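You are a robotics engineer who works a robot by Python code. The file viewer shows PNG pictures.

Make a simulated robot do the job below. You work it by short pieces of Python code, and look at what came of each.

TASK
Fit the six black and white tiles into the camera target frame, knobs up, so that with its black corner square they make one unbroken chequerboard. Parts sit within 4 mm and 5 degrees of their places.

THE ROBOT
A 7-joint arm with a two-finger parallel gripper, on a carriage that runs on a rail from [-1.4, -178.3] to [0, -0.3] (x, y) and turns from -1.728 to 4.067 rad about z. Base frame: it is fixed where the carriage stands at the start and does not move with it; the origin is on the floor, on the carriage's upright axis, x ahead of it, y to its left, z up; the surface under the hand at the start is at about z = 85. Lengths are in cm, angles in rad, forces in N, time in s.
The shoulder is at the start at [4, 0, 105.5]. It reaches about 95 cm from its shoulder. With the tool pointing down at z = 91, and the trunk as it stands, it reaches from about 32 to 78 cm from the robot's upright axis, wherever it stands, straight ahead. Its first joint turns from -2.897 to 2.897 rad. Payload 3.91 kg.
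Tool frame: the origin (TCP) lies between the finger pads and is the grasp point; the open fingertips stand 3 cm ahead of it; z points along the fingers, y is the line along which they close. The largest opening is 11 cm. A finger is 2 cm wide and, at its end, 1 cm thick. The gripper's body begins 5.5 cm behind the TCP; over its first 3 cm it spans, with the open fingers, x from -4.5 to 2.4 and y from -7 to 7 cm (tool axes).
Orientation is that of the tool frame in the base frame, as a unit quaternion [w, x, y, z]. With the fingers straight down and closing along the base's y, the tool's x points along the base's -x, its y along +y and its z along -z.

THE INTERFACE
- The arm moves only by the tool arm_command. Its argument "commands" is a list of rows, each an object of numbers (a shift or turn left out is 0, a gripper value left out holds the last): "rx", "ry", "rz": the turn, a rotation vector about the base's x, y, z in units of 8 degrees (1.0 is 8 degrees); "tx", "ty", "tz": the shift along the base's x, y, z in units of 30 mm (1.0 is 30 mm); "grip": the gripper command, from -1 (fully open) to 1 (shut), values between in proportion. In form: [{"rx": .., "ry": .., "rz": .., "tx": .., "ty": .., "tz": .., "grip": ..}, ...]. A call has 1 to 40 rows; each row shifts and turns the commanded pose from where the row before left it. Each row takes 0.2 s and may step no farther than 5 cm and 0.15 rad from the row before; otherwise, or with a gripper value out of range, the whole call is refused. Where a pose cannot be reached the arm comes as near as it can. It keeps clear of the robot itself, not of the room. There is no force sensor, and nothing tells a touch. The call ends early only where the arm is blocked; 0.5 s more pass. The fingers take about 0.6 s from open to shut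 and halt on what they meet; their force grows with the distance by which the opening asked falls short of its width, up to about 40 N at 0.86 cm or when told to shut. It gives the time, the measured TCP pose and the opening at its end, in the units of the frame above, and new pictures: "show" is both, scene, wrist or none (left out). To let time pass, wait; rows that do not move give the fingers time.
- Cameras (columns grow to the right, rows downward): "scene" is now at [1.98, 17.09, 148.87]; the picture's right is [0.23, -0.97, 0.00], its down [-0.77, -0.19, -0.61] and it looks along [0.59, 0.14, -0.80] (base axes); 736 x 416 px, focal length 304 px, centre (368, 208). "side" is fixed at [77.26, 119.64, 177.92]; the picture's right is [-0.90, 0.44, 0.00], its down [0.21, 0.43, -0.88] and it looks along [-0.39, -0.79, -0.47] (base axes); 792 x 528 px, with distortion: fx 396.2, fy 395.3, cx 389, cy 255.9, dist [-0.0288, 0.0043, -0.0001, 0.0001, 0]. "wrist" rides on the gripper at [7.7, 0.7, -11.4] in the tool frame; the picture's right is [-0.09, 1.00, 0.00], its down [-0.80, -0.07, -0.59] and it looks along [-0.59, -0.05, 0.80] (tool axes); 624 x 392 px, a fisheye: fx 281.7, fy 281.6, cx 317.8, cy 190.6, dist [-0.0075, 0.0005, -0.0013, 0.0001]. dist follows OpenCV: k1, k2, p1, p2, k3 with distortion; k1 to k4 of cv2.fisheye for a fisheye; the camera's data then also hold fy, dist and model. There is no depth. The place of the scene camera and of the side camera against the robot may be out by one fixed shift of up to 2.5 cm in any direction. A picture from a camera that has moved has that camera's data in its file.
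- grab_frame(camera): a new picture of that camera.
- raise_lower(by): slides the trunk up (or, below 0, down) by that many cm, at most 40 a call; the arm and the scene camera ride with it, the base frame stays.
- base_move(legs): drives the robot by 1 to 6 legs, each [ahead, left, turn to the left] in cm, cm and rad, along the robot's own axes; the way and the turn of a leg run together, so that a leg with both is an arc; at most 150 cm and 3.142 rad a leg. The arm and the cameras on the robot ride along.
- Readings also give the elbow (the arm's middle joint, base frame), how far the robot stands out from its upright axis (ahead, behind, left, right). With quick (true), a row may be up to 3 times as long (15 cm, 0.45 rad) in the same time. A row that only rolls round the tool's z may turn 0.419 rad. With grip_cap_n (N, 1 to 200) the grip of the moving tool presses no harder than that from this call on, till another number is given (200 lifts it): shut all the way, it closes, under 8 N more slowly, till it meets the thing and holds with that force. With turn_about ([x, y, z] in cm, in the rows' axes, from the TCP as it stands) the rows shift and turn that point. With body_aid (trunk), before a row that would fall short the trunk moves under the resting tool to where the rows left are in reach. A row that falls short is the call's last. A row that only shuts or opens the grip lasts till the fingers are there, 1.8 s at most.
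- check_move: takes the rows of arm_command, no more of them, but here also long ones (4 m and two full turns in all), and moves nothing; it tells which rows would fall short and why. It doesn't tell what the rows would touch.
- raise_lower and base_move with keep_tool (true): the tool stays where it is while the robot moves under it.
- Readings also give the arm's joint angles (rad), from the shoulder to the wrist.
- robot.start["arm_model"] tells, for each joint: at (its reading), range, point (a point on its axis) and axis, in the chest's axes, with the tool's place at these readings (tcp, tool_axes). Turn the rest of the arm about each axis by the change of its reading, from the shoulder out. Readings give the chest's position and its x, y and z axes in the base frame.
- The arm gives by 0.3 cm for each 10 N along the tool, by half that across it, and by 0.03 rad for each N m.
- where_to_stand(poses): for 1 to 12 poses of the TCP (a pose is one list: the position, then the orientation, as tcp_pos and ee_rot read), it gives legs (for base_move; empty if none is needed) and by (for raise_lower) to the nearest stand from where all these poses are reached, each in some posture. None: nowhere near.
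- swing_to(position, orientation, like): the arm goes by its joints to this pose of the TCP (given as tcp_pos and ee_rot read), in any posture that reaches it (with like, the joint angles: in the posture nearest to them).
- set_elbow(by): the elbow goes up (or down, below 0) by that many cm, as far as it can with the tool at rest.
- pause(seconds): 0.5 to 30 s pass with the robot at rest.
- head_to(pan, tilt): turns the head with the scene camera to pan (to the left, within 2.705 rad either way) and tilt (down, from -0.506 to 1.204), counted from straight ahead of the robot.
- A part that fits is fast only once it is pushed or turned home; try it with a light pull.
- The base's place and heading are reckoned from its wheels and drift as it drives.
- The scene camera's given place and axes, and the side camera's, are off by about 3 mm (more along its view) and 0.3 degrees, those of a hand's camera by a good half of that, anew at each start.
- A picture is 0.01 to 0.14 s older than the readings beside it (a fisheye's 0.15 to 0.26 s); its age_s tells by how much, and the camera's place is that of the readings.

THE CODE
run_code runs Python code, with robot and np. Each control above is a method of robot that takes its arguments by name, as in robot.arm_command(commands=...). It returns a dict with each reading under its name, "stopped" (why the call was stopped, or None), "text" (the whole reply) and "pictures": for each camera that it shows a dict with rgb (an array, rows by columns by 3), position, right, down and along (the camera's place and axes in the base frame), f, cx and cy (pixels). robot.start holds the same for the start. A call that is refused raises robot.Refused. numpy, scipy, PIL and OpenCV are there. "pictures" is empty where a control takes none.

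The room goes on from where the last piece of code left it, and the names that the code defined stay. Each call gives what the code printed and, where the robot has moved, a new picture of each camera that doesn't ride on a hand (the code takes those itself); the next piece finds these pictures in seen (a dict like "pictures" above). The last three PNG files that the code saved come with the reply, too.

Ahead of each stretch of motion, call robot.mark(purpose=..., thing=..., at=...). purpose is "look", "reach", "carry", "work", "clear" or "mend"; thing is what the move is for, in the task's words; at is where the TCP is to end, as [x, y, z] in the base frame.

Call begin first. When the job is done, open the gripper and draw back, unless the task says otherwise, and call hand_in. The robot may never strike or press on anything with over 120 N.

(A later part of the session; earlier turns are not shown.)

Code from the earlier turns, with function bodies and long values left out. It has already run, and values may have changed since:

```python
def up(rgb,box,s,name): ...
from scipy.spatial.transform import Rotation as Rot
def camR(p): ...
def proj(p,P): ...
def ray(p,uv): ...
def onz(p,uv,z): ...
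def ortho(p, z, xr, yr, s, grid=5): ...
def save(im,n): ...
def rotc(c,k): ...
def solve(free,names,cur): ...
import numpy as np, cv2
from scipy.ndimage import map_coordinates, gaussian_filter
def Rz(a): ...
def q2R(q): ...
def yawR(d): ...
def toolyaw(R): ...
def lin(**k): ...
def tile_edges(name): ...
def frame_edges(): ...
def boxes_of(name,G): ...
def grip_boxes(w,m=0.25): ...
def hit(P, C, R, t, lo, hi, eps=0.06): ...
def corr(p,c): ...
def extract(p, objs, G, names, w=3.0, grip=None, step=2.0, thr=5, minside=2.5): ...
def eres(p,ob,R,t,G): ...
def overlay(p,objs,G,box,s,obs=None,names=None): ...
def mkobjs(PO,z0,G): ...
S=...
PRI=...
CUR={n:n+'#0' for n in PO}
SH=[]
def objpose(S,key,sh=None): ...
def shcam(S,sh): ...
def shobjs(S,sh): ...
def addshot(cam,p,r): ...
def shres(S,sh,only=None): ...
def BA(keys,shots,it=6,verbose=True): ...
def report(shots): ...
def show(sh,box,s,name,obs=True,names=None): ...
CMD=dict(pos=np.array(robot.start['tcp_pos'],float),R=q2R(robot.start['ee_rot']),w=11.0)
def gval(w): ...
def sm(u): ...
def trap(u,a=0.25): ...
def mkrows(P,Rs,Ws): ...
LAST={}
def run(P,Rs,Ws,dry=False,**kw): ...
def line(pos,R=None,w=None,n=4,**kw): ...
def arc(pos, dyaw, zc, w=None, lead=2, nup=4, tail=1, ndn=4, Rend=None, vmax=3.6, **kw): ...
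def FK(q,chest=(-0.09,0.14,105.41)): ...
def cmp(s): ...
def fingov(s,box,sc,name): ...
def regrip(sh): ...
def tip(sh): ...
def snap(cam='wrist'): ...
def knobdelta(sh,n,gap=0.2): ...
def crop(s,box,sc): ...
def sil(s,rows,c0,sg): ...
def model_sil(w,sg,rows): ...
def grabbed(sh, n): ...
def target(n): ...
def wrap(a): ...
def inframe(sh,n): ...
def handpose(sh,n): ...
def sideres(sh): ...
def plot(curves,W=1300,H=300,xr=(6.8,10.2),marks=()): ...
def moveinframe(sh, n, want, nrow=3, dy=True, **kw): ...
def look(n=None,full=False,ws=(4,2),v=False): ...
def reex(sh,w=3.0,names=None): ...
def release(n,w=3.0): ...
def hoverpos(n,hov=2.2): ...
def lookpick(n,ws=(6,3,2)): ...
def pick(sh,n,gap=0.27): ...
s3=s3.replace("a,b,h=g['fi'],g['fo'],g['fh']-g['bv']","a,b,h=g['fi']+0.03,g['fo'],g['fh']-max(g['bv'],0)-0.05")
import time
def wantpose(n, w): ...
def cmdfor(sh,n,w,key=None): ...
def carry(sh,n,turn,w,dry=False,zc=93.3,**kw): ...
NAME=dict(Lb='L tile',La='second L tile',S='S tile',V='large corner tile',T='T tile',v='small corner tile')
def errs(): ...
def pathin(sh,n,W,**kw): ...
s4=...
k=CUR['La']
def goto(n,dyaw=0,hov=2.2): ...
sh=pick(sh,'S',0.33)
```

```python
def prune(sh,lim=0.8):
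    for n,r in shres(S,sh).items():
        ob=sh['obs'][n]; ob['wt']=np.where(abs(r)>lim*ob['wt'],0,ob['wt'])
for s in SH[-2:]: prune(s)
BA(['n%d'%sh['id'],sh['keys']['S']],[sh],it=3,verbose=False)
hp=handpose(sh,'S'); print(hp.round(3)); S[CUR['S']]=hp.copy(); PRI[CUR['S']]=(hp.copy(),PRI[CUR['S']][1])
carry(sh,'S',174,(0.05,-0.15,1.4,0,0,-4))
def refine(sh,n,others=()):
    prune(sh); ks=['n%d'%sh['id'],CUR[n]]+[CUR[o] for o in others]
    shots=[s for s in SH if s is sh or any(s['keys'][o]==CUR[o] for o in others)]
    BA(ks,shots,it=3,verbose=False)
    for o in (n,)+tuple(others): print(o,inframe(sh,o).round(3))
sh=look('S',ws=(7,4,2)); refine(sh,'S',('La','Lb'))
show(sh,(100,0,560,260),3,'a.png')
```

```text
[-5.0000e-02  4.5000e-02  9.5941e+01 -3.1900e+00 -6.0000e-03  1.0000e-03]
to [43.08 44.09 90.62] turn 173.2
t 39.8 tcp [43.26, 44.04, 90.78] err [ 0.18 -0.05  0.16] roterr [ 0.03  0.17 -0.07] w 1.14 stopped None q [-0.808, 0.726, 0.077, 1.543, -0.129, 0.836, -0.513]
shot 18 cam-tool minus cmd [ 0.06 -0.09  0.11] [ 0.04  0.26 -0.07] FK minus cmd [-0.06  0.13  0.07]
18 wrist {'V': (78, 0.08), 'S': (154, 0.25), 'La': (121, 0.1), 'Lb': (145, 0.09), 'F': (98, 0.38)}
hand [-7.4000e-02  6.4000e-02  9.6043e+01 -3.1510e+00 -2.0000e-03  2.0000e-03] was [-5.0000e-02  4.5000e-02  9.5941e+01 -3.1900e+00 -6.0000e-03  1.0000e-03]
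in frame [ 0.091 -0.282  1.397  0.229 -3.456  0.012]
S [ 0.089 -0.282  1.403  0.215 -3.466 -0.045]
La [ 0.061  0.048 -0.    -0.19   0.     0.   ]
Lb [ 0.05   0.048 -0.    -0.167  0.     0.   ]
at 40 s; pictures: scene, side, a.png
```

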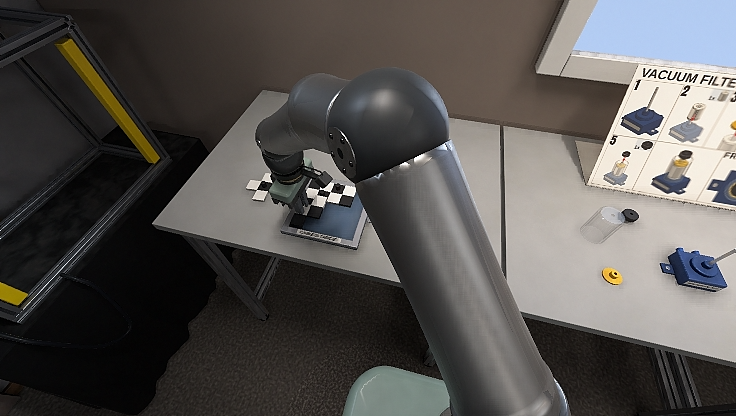

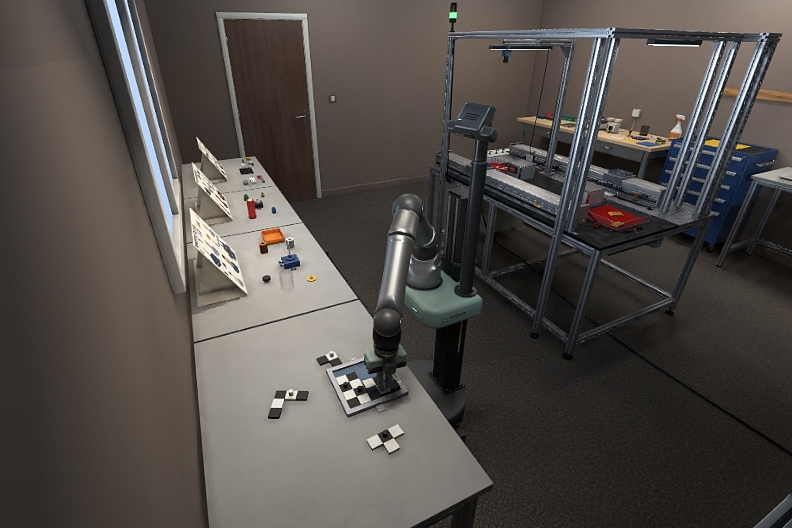

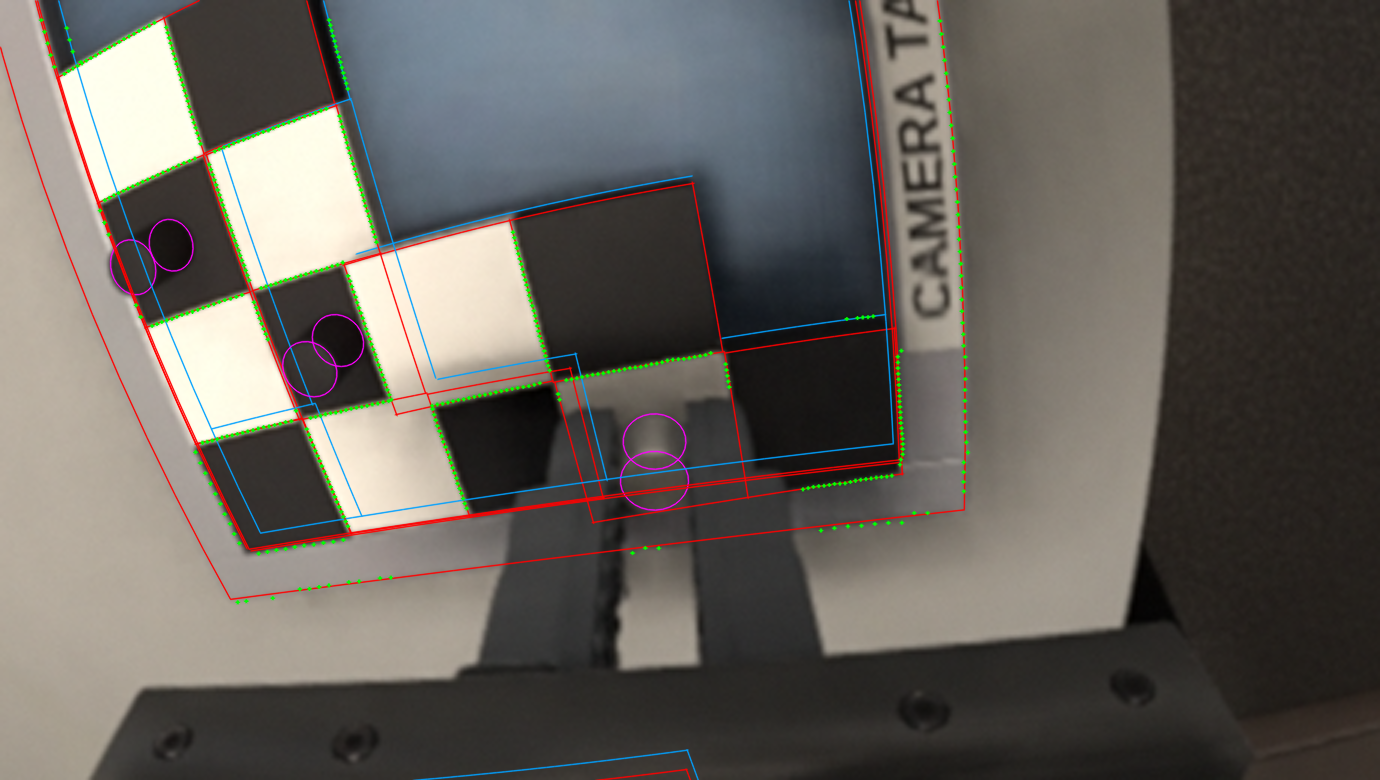

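```python
Y=-0.15
W=[(0.07,-0.2,1.15,Y,0,-3.8),(0.04,-0.16,0.85,Y,0,-4),(-0.06,-0.15,0.75,Y,0,-4),(-0.19,-0.15,0.73,Y,0,-4),(-0.19,-0.15,0.56,Y,0,-3),(-0.12,-0.1,0.4,Y,0,-1),(0.03,0.03,0.32,Y,0,0),(0.17,0.16,0.28,Y,0,0),(0.2,0.2,0.2,Y,0,0),(0.17,0.17,0.07,Y,0,0)]
pathin(sh,'S',W)
sh=look('S',ws=(5,3,2)); refine(sh,'S')
save(np.vstack([overlay(shcam(S,sh),shobjs(S,sh),S['G'],(100,40,460,220),3,sh['obs']),crop(sh,(100,40,460,220),3)]),'a.png')
```

```text
t 41.9 tcp [43.24, 44.39, 89.43] err [-0.11 -0.15  0.15] roterr [-0.09  0.12  0.38] w 1.14 stopped None q [-0.775, 0.773, 0.106, 1.496, -0.098, 0.876, -0.546]
shot 19 cam-tool minus cmd [-0.26 -0.23  0.13] [-0.12  0.25  0.32] FK minus cmd [-0.1  -0.07  0.1 ]
19 wrist {'V': (31, 0.12), 'S': (152, 0.19), 'La': (127, 0.12), 'Lb': (171, 0.14), 'F': (137, 0.43)}
hand [-7.4000e-02  6.0000e-02  9.5921e+01 -3.1510e+00 -2.0000e-03  3.0000e-03] was [-7.300e-02  6.400e-02  9.604e+01 -3.152e+00 -2.000e-03  2.000e-03]
in frame [ 0.091  0.031  0.139  0.034 -0.234  0.16 ]
S [ 0.086  0.03   0.154  0.038 -0.218  0.12 ]
at 42 s; pictures: scene, side, a.png
```

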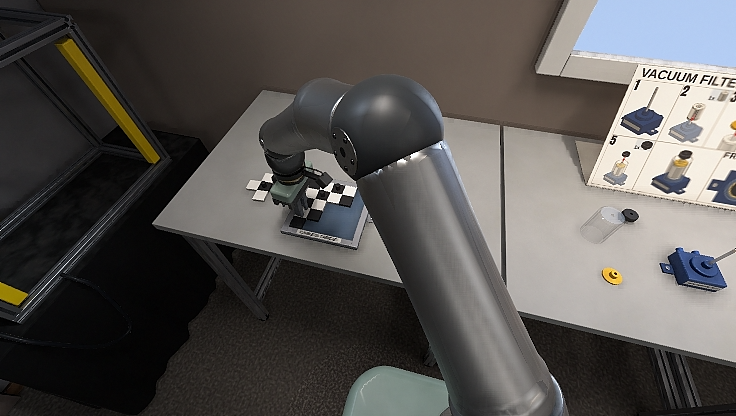

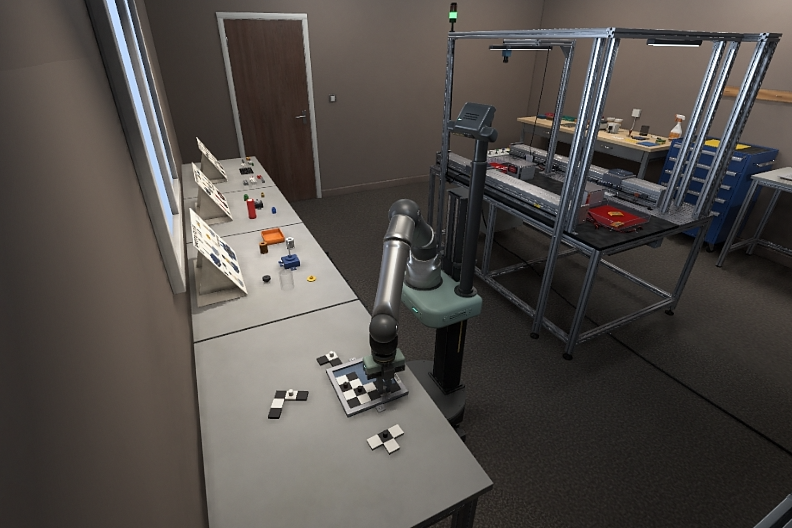

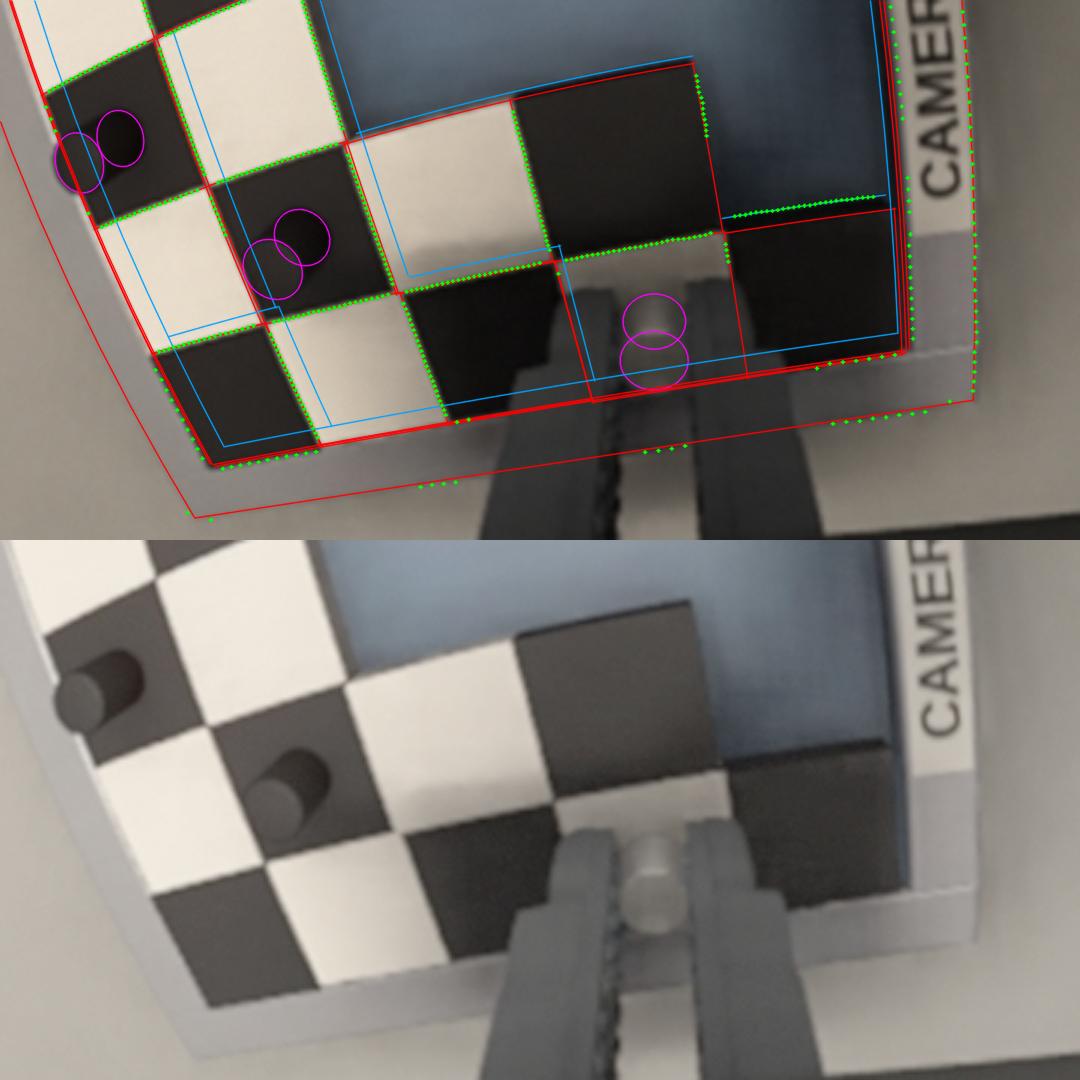

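```python
def release(n,w=3.0,down=0.0,back=(0,0)):
    last=SH[-1]; R,t=shobjs(S,last)[n]
    if down:
        q=CMD['pos']+[back[0],back[1],-down]; run([q,q],[CMD['R']]*2,[CMD['w'],w])
    else: run([CMD['pos']],[CMD['R']],[w])
    k=n+'#f%d'%len(SH); S[k]=np.array([t[0],t[1],np.degrees(np.arctan2(R[1,0],R[0,0]))]); CUR[n]=k; PRI[k]=(S[k].copy(),np.array([.1,.1,.5]))
    sh=snap(); ks=['n%d'%sh['id'],k]
    for w_ in(5,3,2): reex(sh,w_); BA(ks,[sh],it=3,verbose=False)
    prune(sh); BA(ks,[sh],it=2,verbose=False)
    report([sh]); print('released',inframe(sh,n).round(3)); return sh
sh=release('S',down=0.1)
save(np.vstack([overlay(shcam(S,sh),shobjs(S,sh),S['G'],(100,40,460,220),3,sh['obs']),crop(sh,(100,40,460,220),3)]),'b.png')
e=inframe(sh,'S'); assert np.hypot(*e[:2])<0.25
sh=goto('V'); show(sh,(100,0,560,260),3,'a.png')
```

```text
t 42.6 tcp [43.23, 44.35, 89.38] err [-0.12 -0.19  0.2 ] roterr [ 0.07 -0.05  0.38] w 3.01 stopped None q [-0.778, 0.775, 0.105, 1.496, -0.101, 0.871, -0.545]
shot 20 cam-tool minus cmd [-0.13 -0.1   0.13] [-0.02  0.06  0.34] FK minus cmd [-0.12  0.05  0.08]
20 wrist {'V': (29, 0.11), 'S': (168, 0.16), 'La': (124, 0.12), 'Lb': (165, 0.11), 'F': (137, 0.14)}
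released [ 0.099  0.043 -0.     0.031  0.     0.   ]
t 45.5 tcp [68.28, 32.85, 90.97] err [ 0.2  -0.19 -0.  ] roterr [ 0.28 -0.11  0.38] w 2.97 stopped None q [-0.438, 1.164, 0.113, 0.668, -0.108, 1.307, -0.951]
shot 21 cam-tool minus cmd [ 0.03 -0.1  -0.12] [0.07 0.07 0.29] FK minus cmd [ 0.13  0.09 -0.  ]
21 wrist {'V': (143, 0.34), 'S': (88, 0.1), 'La': (86, 0.17), 'Lb': (46, 0.1), 'v': (27, 0.6), 'F': (78, 0.56)}
[ 67.967  33.091 -27.077] delta [ 0.23  -0.158 -2.262]
at 46 s; pictures: scene, side, b.png, a.png
```

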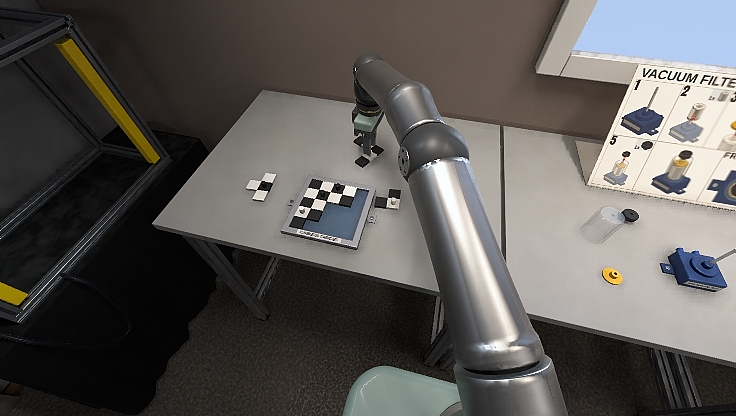

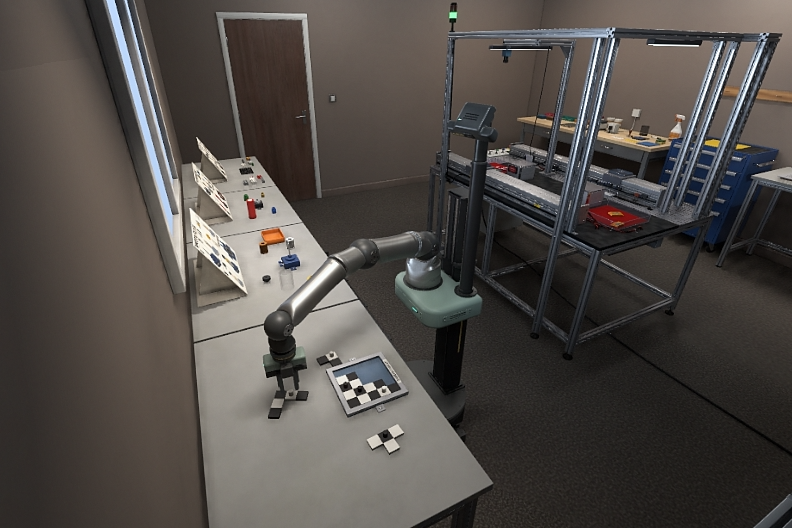

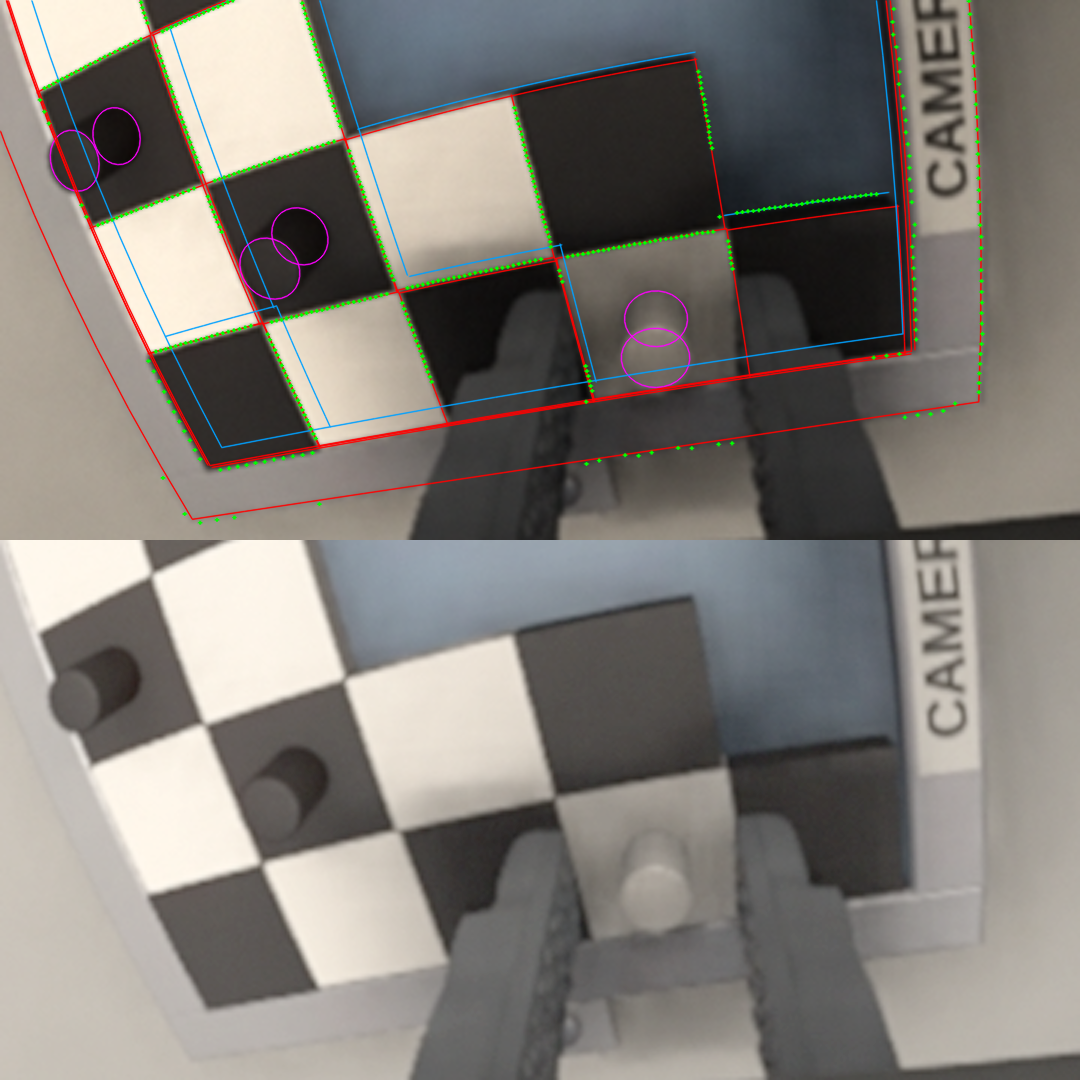

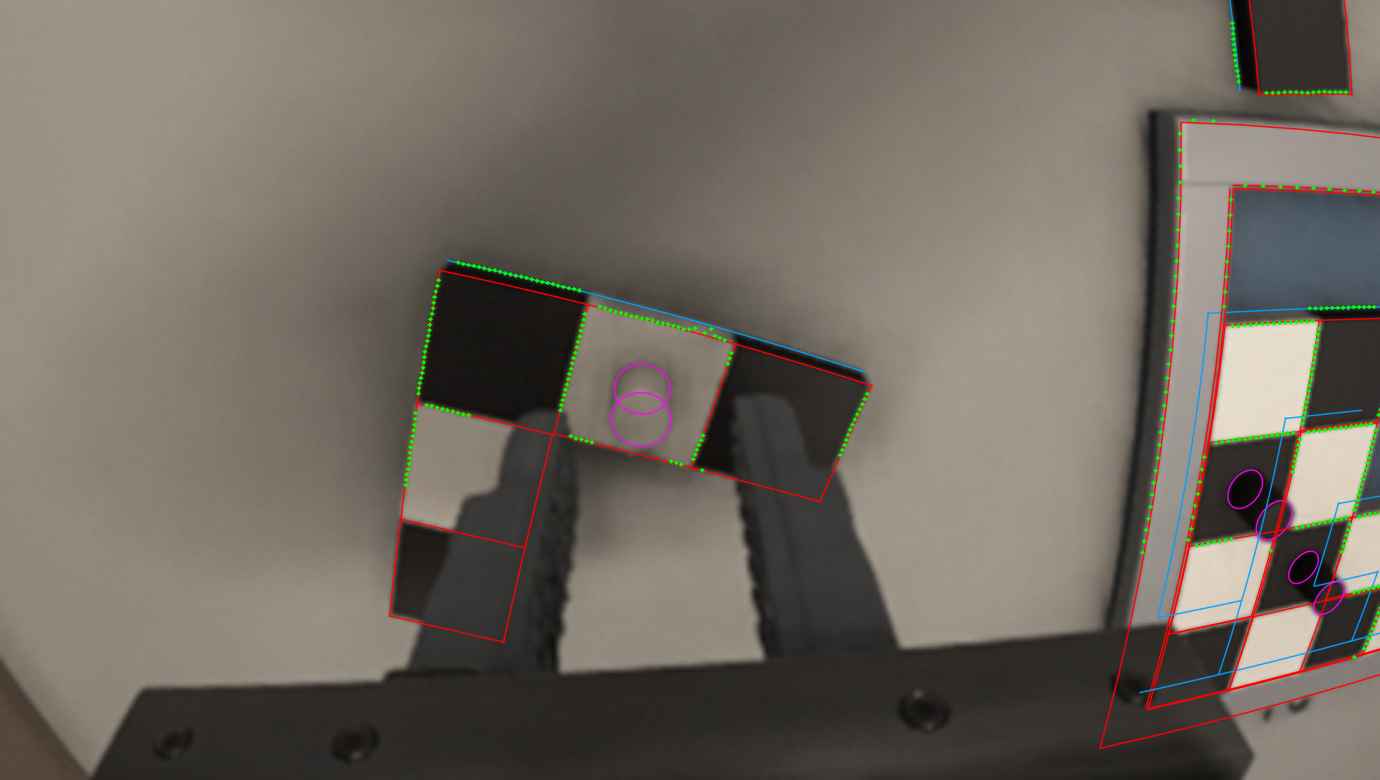

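```python
sh=pick(sh,'V',0.33)
def settle(sh,n):
    prune(sh); BA(['n%d'%sh['id'],sh['keys'][n]],[sh],it=3,verbose=False)
    hp=handpose(sh,n); print(hp.round(3)); S[CUR[n]]=hp.copy(); PRI[CUR[n]]=(hp.copy(),PRI[CUR[n]][1])
settle(sh,'V'); show(sh,(170,40,480,240),4,'a.png'); errs()
```

```text
t 47.5 tcp [68.3, 32.79, 88.79] err [-0.01 -0.09  0.05] roterr [ 0.2  -0.02  0.22] w 1.16 stopped None q [-0.435, 1.192, 0.113, 0.677, -0.11, 1.274, -0.953]
shot 22 cam-tool minus cmd [-0.04 -0.05  0.08] [0.15 0.07 0.27] FK minus cmd [-0.02  0.08 -0.11]
22 wrist {'V': (177, 0.16), 'S': (75, 0.15), 'La': (79, 0.23), 'Lb': (43, 0.12), 'v': (18, 0.45), 'F': (60, 0.46)}
before [ 67.967  33.091 -27.077] after [ 68.24   33.032 -26.198] hand [ 1.27000e-01  5.30000e-02 -1.09851e+02 -3.09700e+00  2.00000e-03
  3.00000e-03]
[ 1.28000e-01  5.20000e-02 -1.09855e+02 -3.10000e+00  2.00000e-03
  3.00000e-03]
4 est tool - cmd [-0.026  0.047  0.117] [0.15 0.22 0.15]
5 est tool - cmd [-0.009  0.086  0.072] [0.07 0.29 0.1 ]
6 est tool - cmd [-0.164  0.09   0.154] [0.18 0.31 0.29]
7 est tool - cmd [-0.183  0.012  0.165] [0.1  0.28 0.27]
8 est tool - cmd [-0.138 -0.027  0.272] [0.08 0.3  0.04]
9 est tool - cmd [-0.097 -0.175  0.218] [0.   0.24 0.07]
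10 est tool - cmd [-0.147  0.023  0.005] [0.04 0.25 0.07]
11 est tool - cmd [0.007 0.127 0.176] [-0.    0.22 -0.01]
12 est tool - cmd [-0.091 -0.049  0.045] [0.06 0.17 0.01]
13 est tool - cmd [-0.156  0.068  0.124] [ 0.08 -0.22  0.34]
14 est tool - cmd [-0.136 -0.125  0.068] [-0.24  0.12  0.22]
15 est tool - cmd [-0.098  0.032  0.04 ] [-0.26 -0.31  0.25]
16 est tool - cmd [-0.205  0.246  0.057] [-0.01  0.03  0.19]
17 est tool - cmd [-0.166  0.13  -0.041] [-0.03 -0.21  0.25]
18 est tool - cmd [-0.042 -0.064  0.087] [0.06 0.4  0.02]
19 est tool - cmd [-0.144 -0.198  0.171] [-0.03  0.16  0.32]
20 est tool - cmd [-0.09  -0.113  0.078] [-0.01  0.04  0.34]
21 est tool - cmd [-0.299  0.212  0.14 ] [0.19 0.2  0.34]
22 est tool - cmd [-0.037 -0.002 -0.048] [0.22 0.03 0.19]
at 48 s; pictures: scene, side, a.png
```

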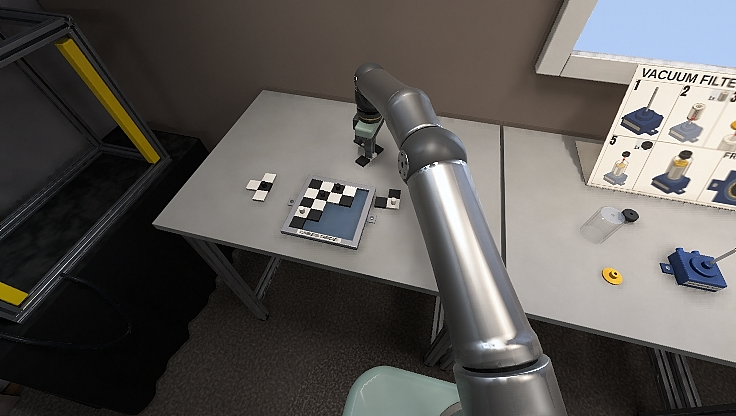

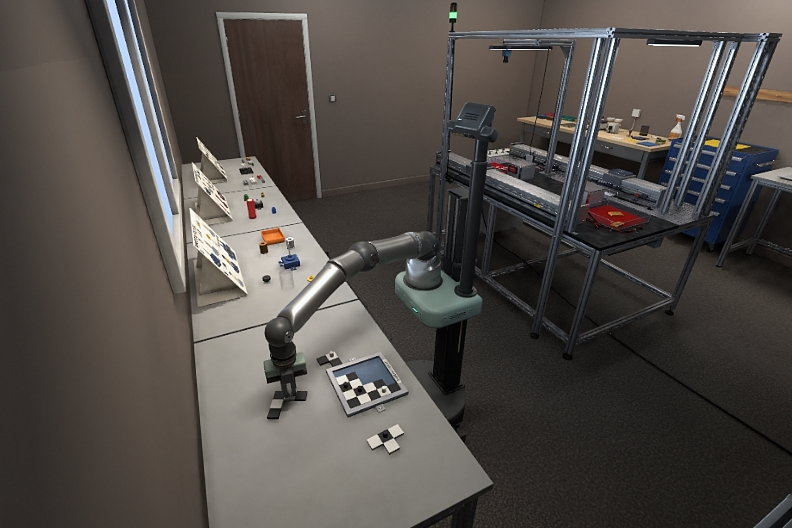

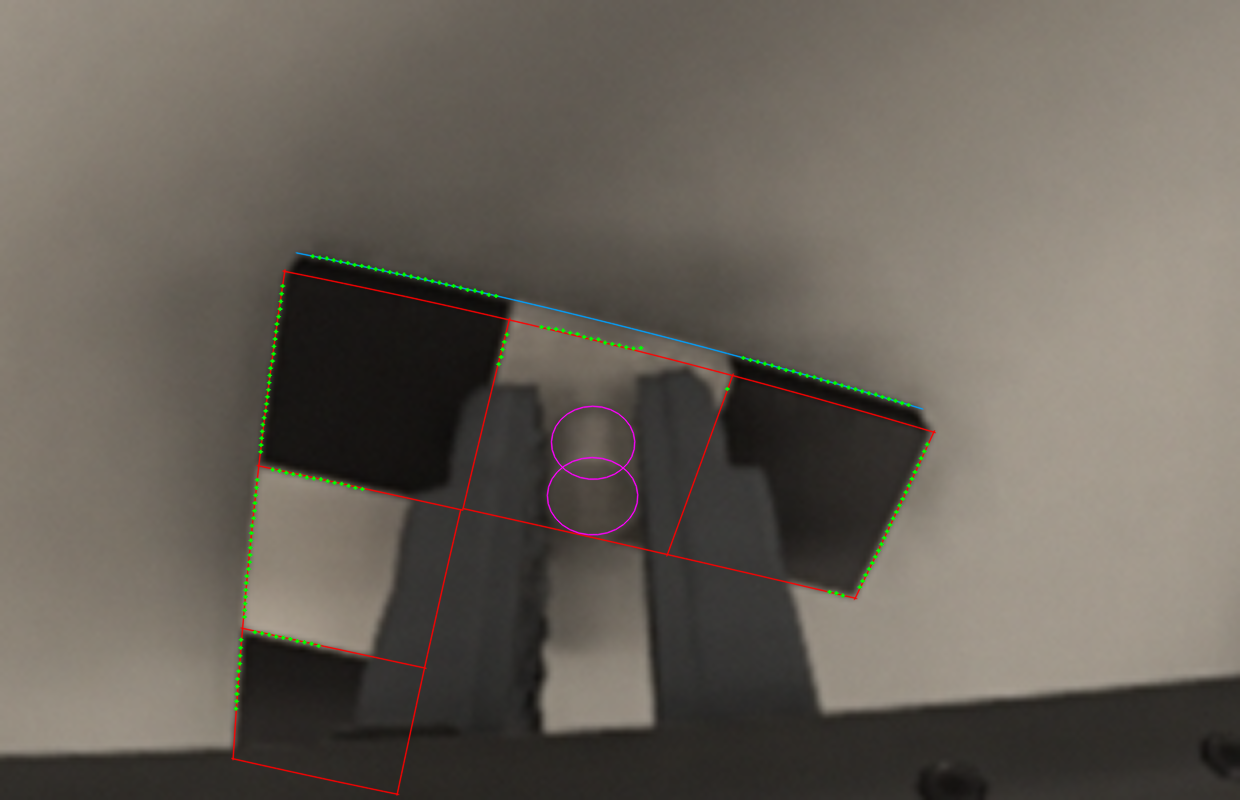

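```python
_snap=snap
def snap(cam='wrist'):
    a=robot.grab_frame(camera=cam)['pictures'][cam]; time.sleep(0.7); sh=_snap(cam)
    d=np.abs(gaussian_filter(a['rgb'].mean(2)-sh['p']['rgb'].mean(2),1)); print('change since first frame',d.max().round(1))
    return sh
BIAS=np.array([-0.12,0.03,0.1]); RB=np.array([0.05,0.15,0.3])
carry(sh,'V',-63,(-0.12,0.02,1.65,-0.1,6,0))
sh=look('V',ws=(7,4,2)); refine(sh,'V',('La','Lb','S'))
show(sh,(100,0,560,260),3,'a.png')
```

```text
to [46.09 34.22 90.77] turn -64.5
t 50.7 tcp [46.05, 34.28, 90.91] err [-0.04  0.06  0.14] roterr [0.07 0.13 0.27] w 1.16 stopped None q [-0.707, 0.618, -0.073, 1.751, 0.188, 0.714, 0.175]
shot 23 cam-tool minus cmd [0.11 0.12 0.09] [0.11 0.14 0.18] FK minus cmd [ 0.02  0.19 -0.05]
change since first frame 15.8
23 wrist {'T': (56, 0.62), 'V': (146, 0.84), 'S': (155, 0.14), 'La': (12, 0.13), 'Lb': (40, 0.22), 'v': (118, 0.17), 'F': (116, 0.34)}
hand [ 1.29000e-01  5.10000e-02 -1.09851e+02 -3.09900e+00 -1.00000e-03
  3.00000e-03] was [ 1.28000e-01  5.20000e-02 -1.09855e+02 -3.10000e+00  2.00000e-03
  3.00000e-03]
in frame [ 0.05   0.029  1.597 -0.034 -0.204 -6.166]
V [ 0.055  0.035  1.593 -0.027 -0.182 -6.145]
La [ 0.055  0.048 -0.    -0.207  0.     0.   ]
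Lb [ 0.051  0.049 -0.    -0.128  0.     0.   ]
S [ 0.101  0.046 -0.     0.04   0.     0.   ]
at 51 s; pictures: scene, side, a.png
```

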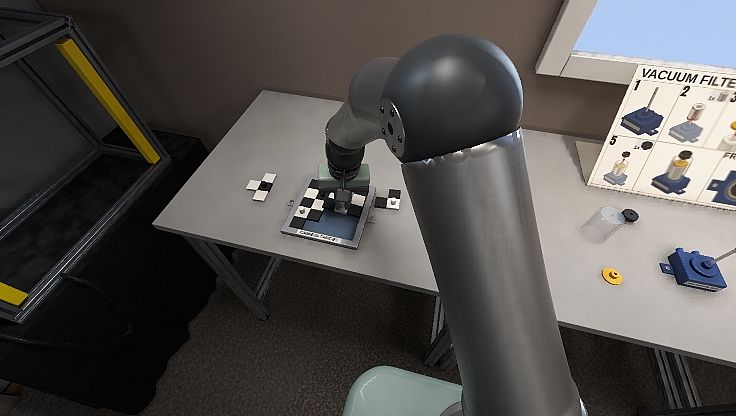

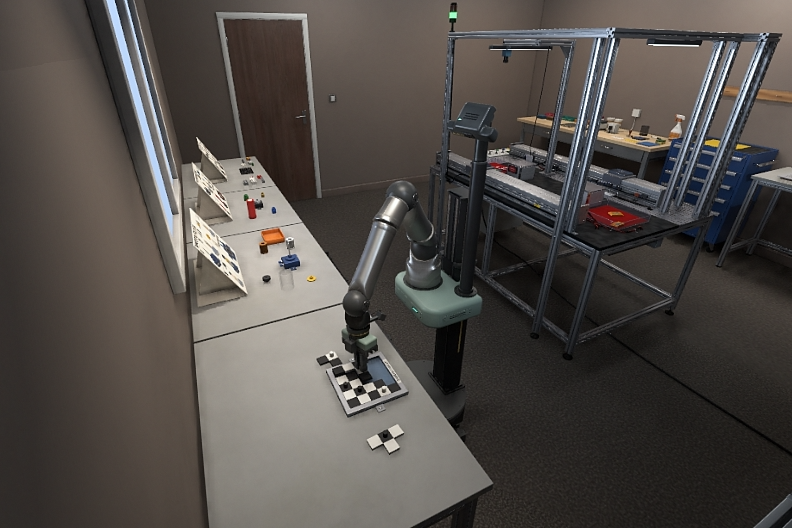

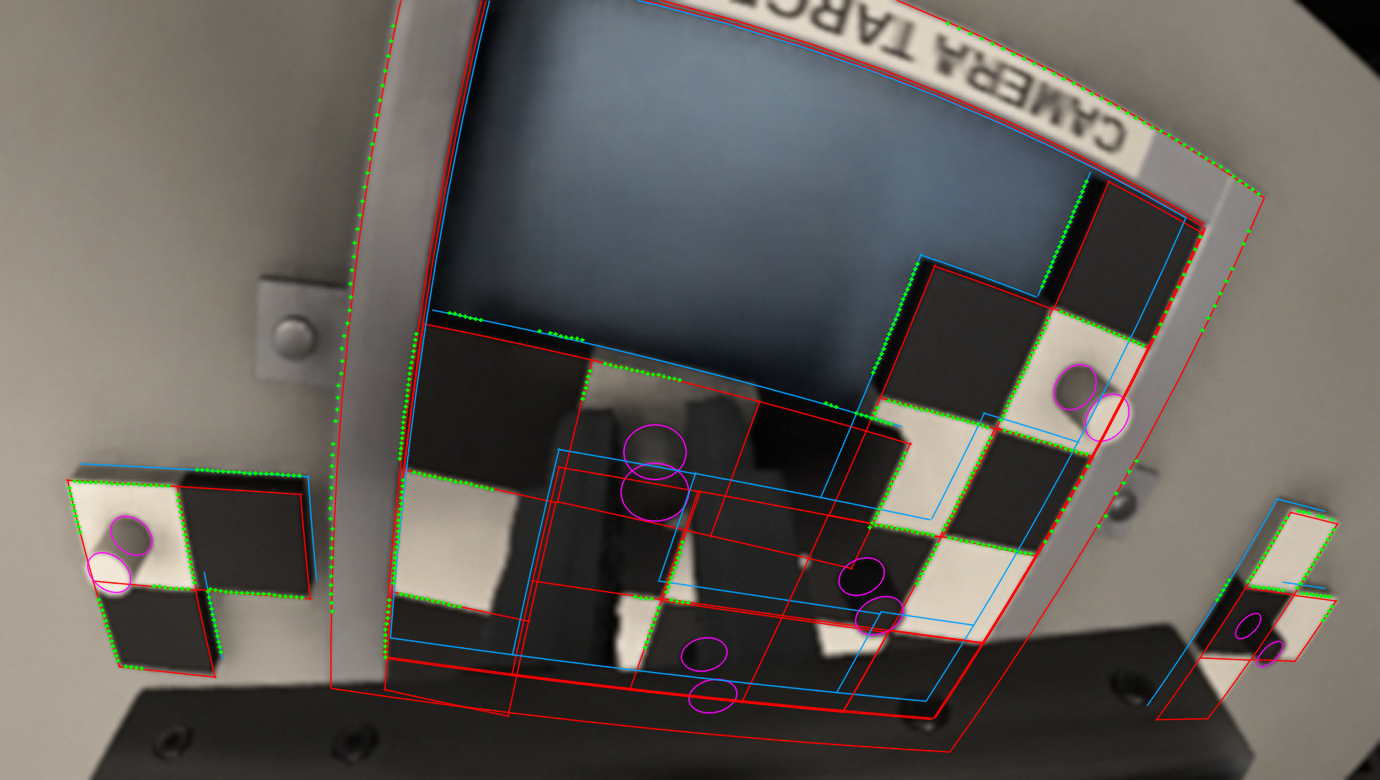

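```python
Y=-0.12
W=[(-0.12,0.03,1.45,Y,6,0),(-0.2,0.0,1.15,Y,6,0),(-0.2,-0.11,1.01,Y,6,0),(-0.2,-0.25,0.98,Y,6,0),(-0.2,-0.24,0.76,Y,4.5,0),(-0.17,-0.17,0.5,Y,2,0),(-0.05,-0.04,0.33,Y,0,0),(0.1,0.06,0.27,Y,0,0),(0.18,0.1,0.19,Y,0,0),(0.16,0.1,0.08,Y,0,0)]
pathin(sh,'V',W)
sh=look('V',ws=(5,3,2)); refine(sh,'V')
save(np.vstack([overlay(shcam(S,sh),shobjs(S,sh),S['G'],(190,50,520,240),3,sh['obs']),crop(sh,(190,50,520,240),3)]),'a.png')
```

```text
t 52.8 tcp [46.24, 34.59, 89.39] err [ 0.04 -0.03  0.1 ] roterr [-0.06 -0.08  0.18] w 1.16 stopped None q [-0.789, 0.677, -0.136, 1.691, 0.11, 0.78, 0.269]
shot 24 cam-tool minus cmd [-0.12  0.06  0.01] [ 0.02 -0.02  0.19] FK minus cmd [-0.05  0.14 -0.01]
change since first frame 18.6
24 wrist {'T': (38, 0.71), 'V': (106, 0.18), 'S': (198, 0.15), 'Lb': (20, 0.22), 'v': (123, 0.22), 'F': (147, 0.29)}
hand [ 1.28000e-01  5.50000e-02 -1.09622e+02 -3.09300e+00 -2.00000e-03
  3.00000e-03] was [ 1.36000e-01  5.50000e-02 -1.09851e+02 -3.10800e+00 -1.00000e-03
  3.00000e-03]
in frame [ 0.05  -0.032  0.109  0.14  -0.269  0.29 ]
V [ 0.05  -0.032  0.11   0.148 -0.252  0.295]
at 53 s; pictures: scene, side, a.png
```

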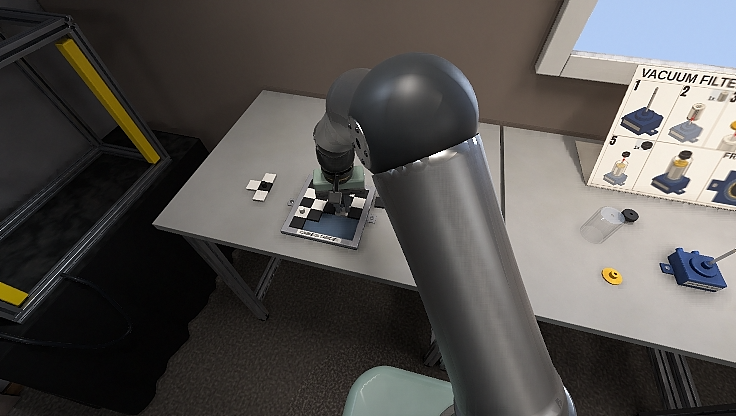

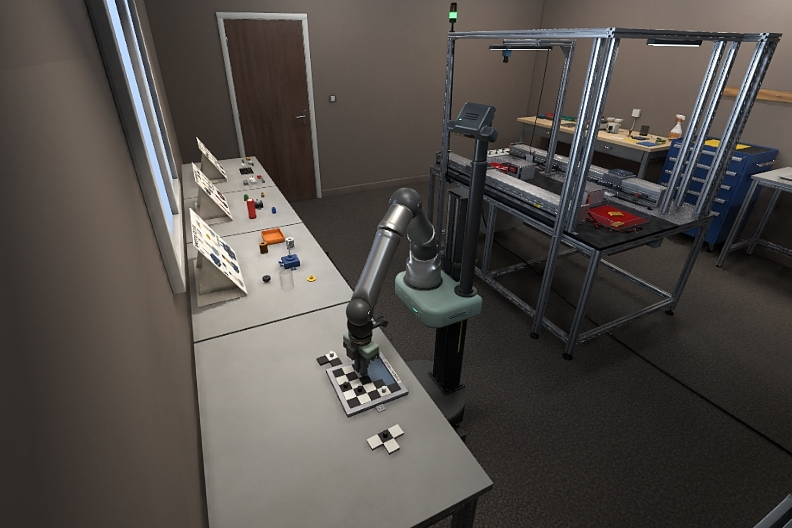

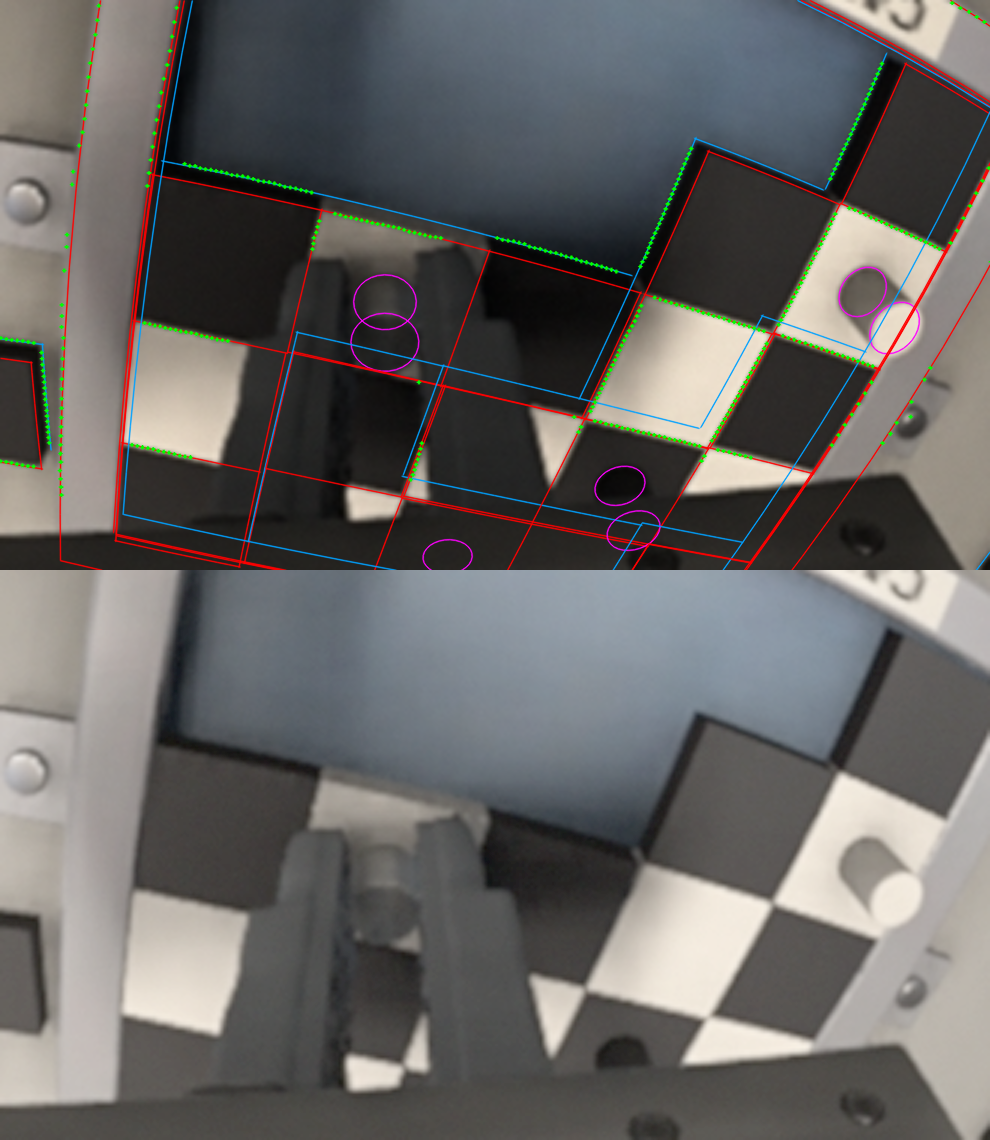

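```python
robot.mark(purpose='clear',thing='large corner tile in the frame',at=(CMD['pos']+[0,0,4]).tolist())
sh=release('V',down=0.06)
save(np.vstack([overlay(shcam(S,sh),shobjs(S,sh),S['G'],(190,50,520,240),3,sh['obs']),crop(sh,(190,50,520,240),3)]),'b.png')
e=inframe(sh,'V'); assert np.hypot(*e[:2])<0.25
sh=goto('T'); show(sh,(100,0,560,260),3,'a.png')
```

```text
t 53.5 tcp [46.32, 34.65, 89.49] err [0.12 0.03 0.26] roterr [ 0.06 -0.06  0.07] w 2.97 stopped None q [-0.787, 0.681, -0.134, 1.688, 0.112, 0.782, 0.269]
shot 25 cam-tool minus cmd [0.08 0.05 0.15] [ 0.04 -0.01 -0.01] FK minus cmd [-0.05  0.18 -0.09]
change since first frame 6.9
25 wrist {'T': (47, 0.13), 'V': (114, 0.18), 'S': (178, 0.16), 'La': (17, 0.14), 'Lb': (49, 0.26), 'v': (131, 0.21), 'F': (151, 0.2)}
released [ 0.048  0.06  -0.    -0.023  0.     0.   ]
t 56.1 tcp [49.61, 57.92, 91.01] err [0.21 0.2  0.02] roterr [-0.27 -0.02  0.29] w 2.98 stopped None q [-0.929, 1.286, -0.106, 0.421, 0.096, 1.44, 0.55]
shot 26 cam-tool minus cmd [ 0.15  0.44 -0.05] [-0.13 -0.08  0.21] FK minus cmd [-0.03  0.36 -0.09]
change since first frame 10.5
26 wrist {'T': (196, 0.16), 'V': (15, 0.17), 'S': (100, 0.11), 'La': (75, 0.14), 'Lb': (100, 0.09), 'F': (81, 0.53)}
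[49.219 57.747  3.955] delta [-0.191  0.079 -2.131]
at 56 s; pictures: scene, side, b.png, a.png
```

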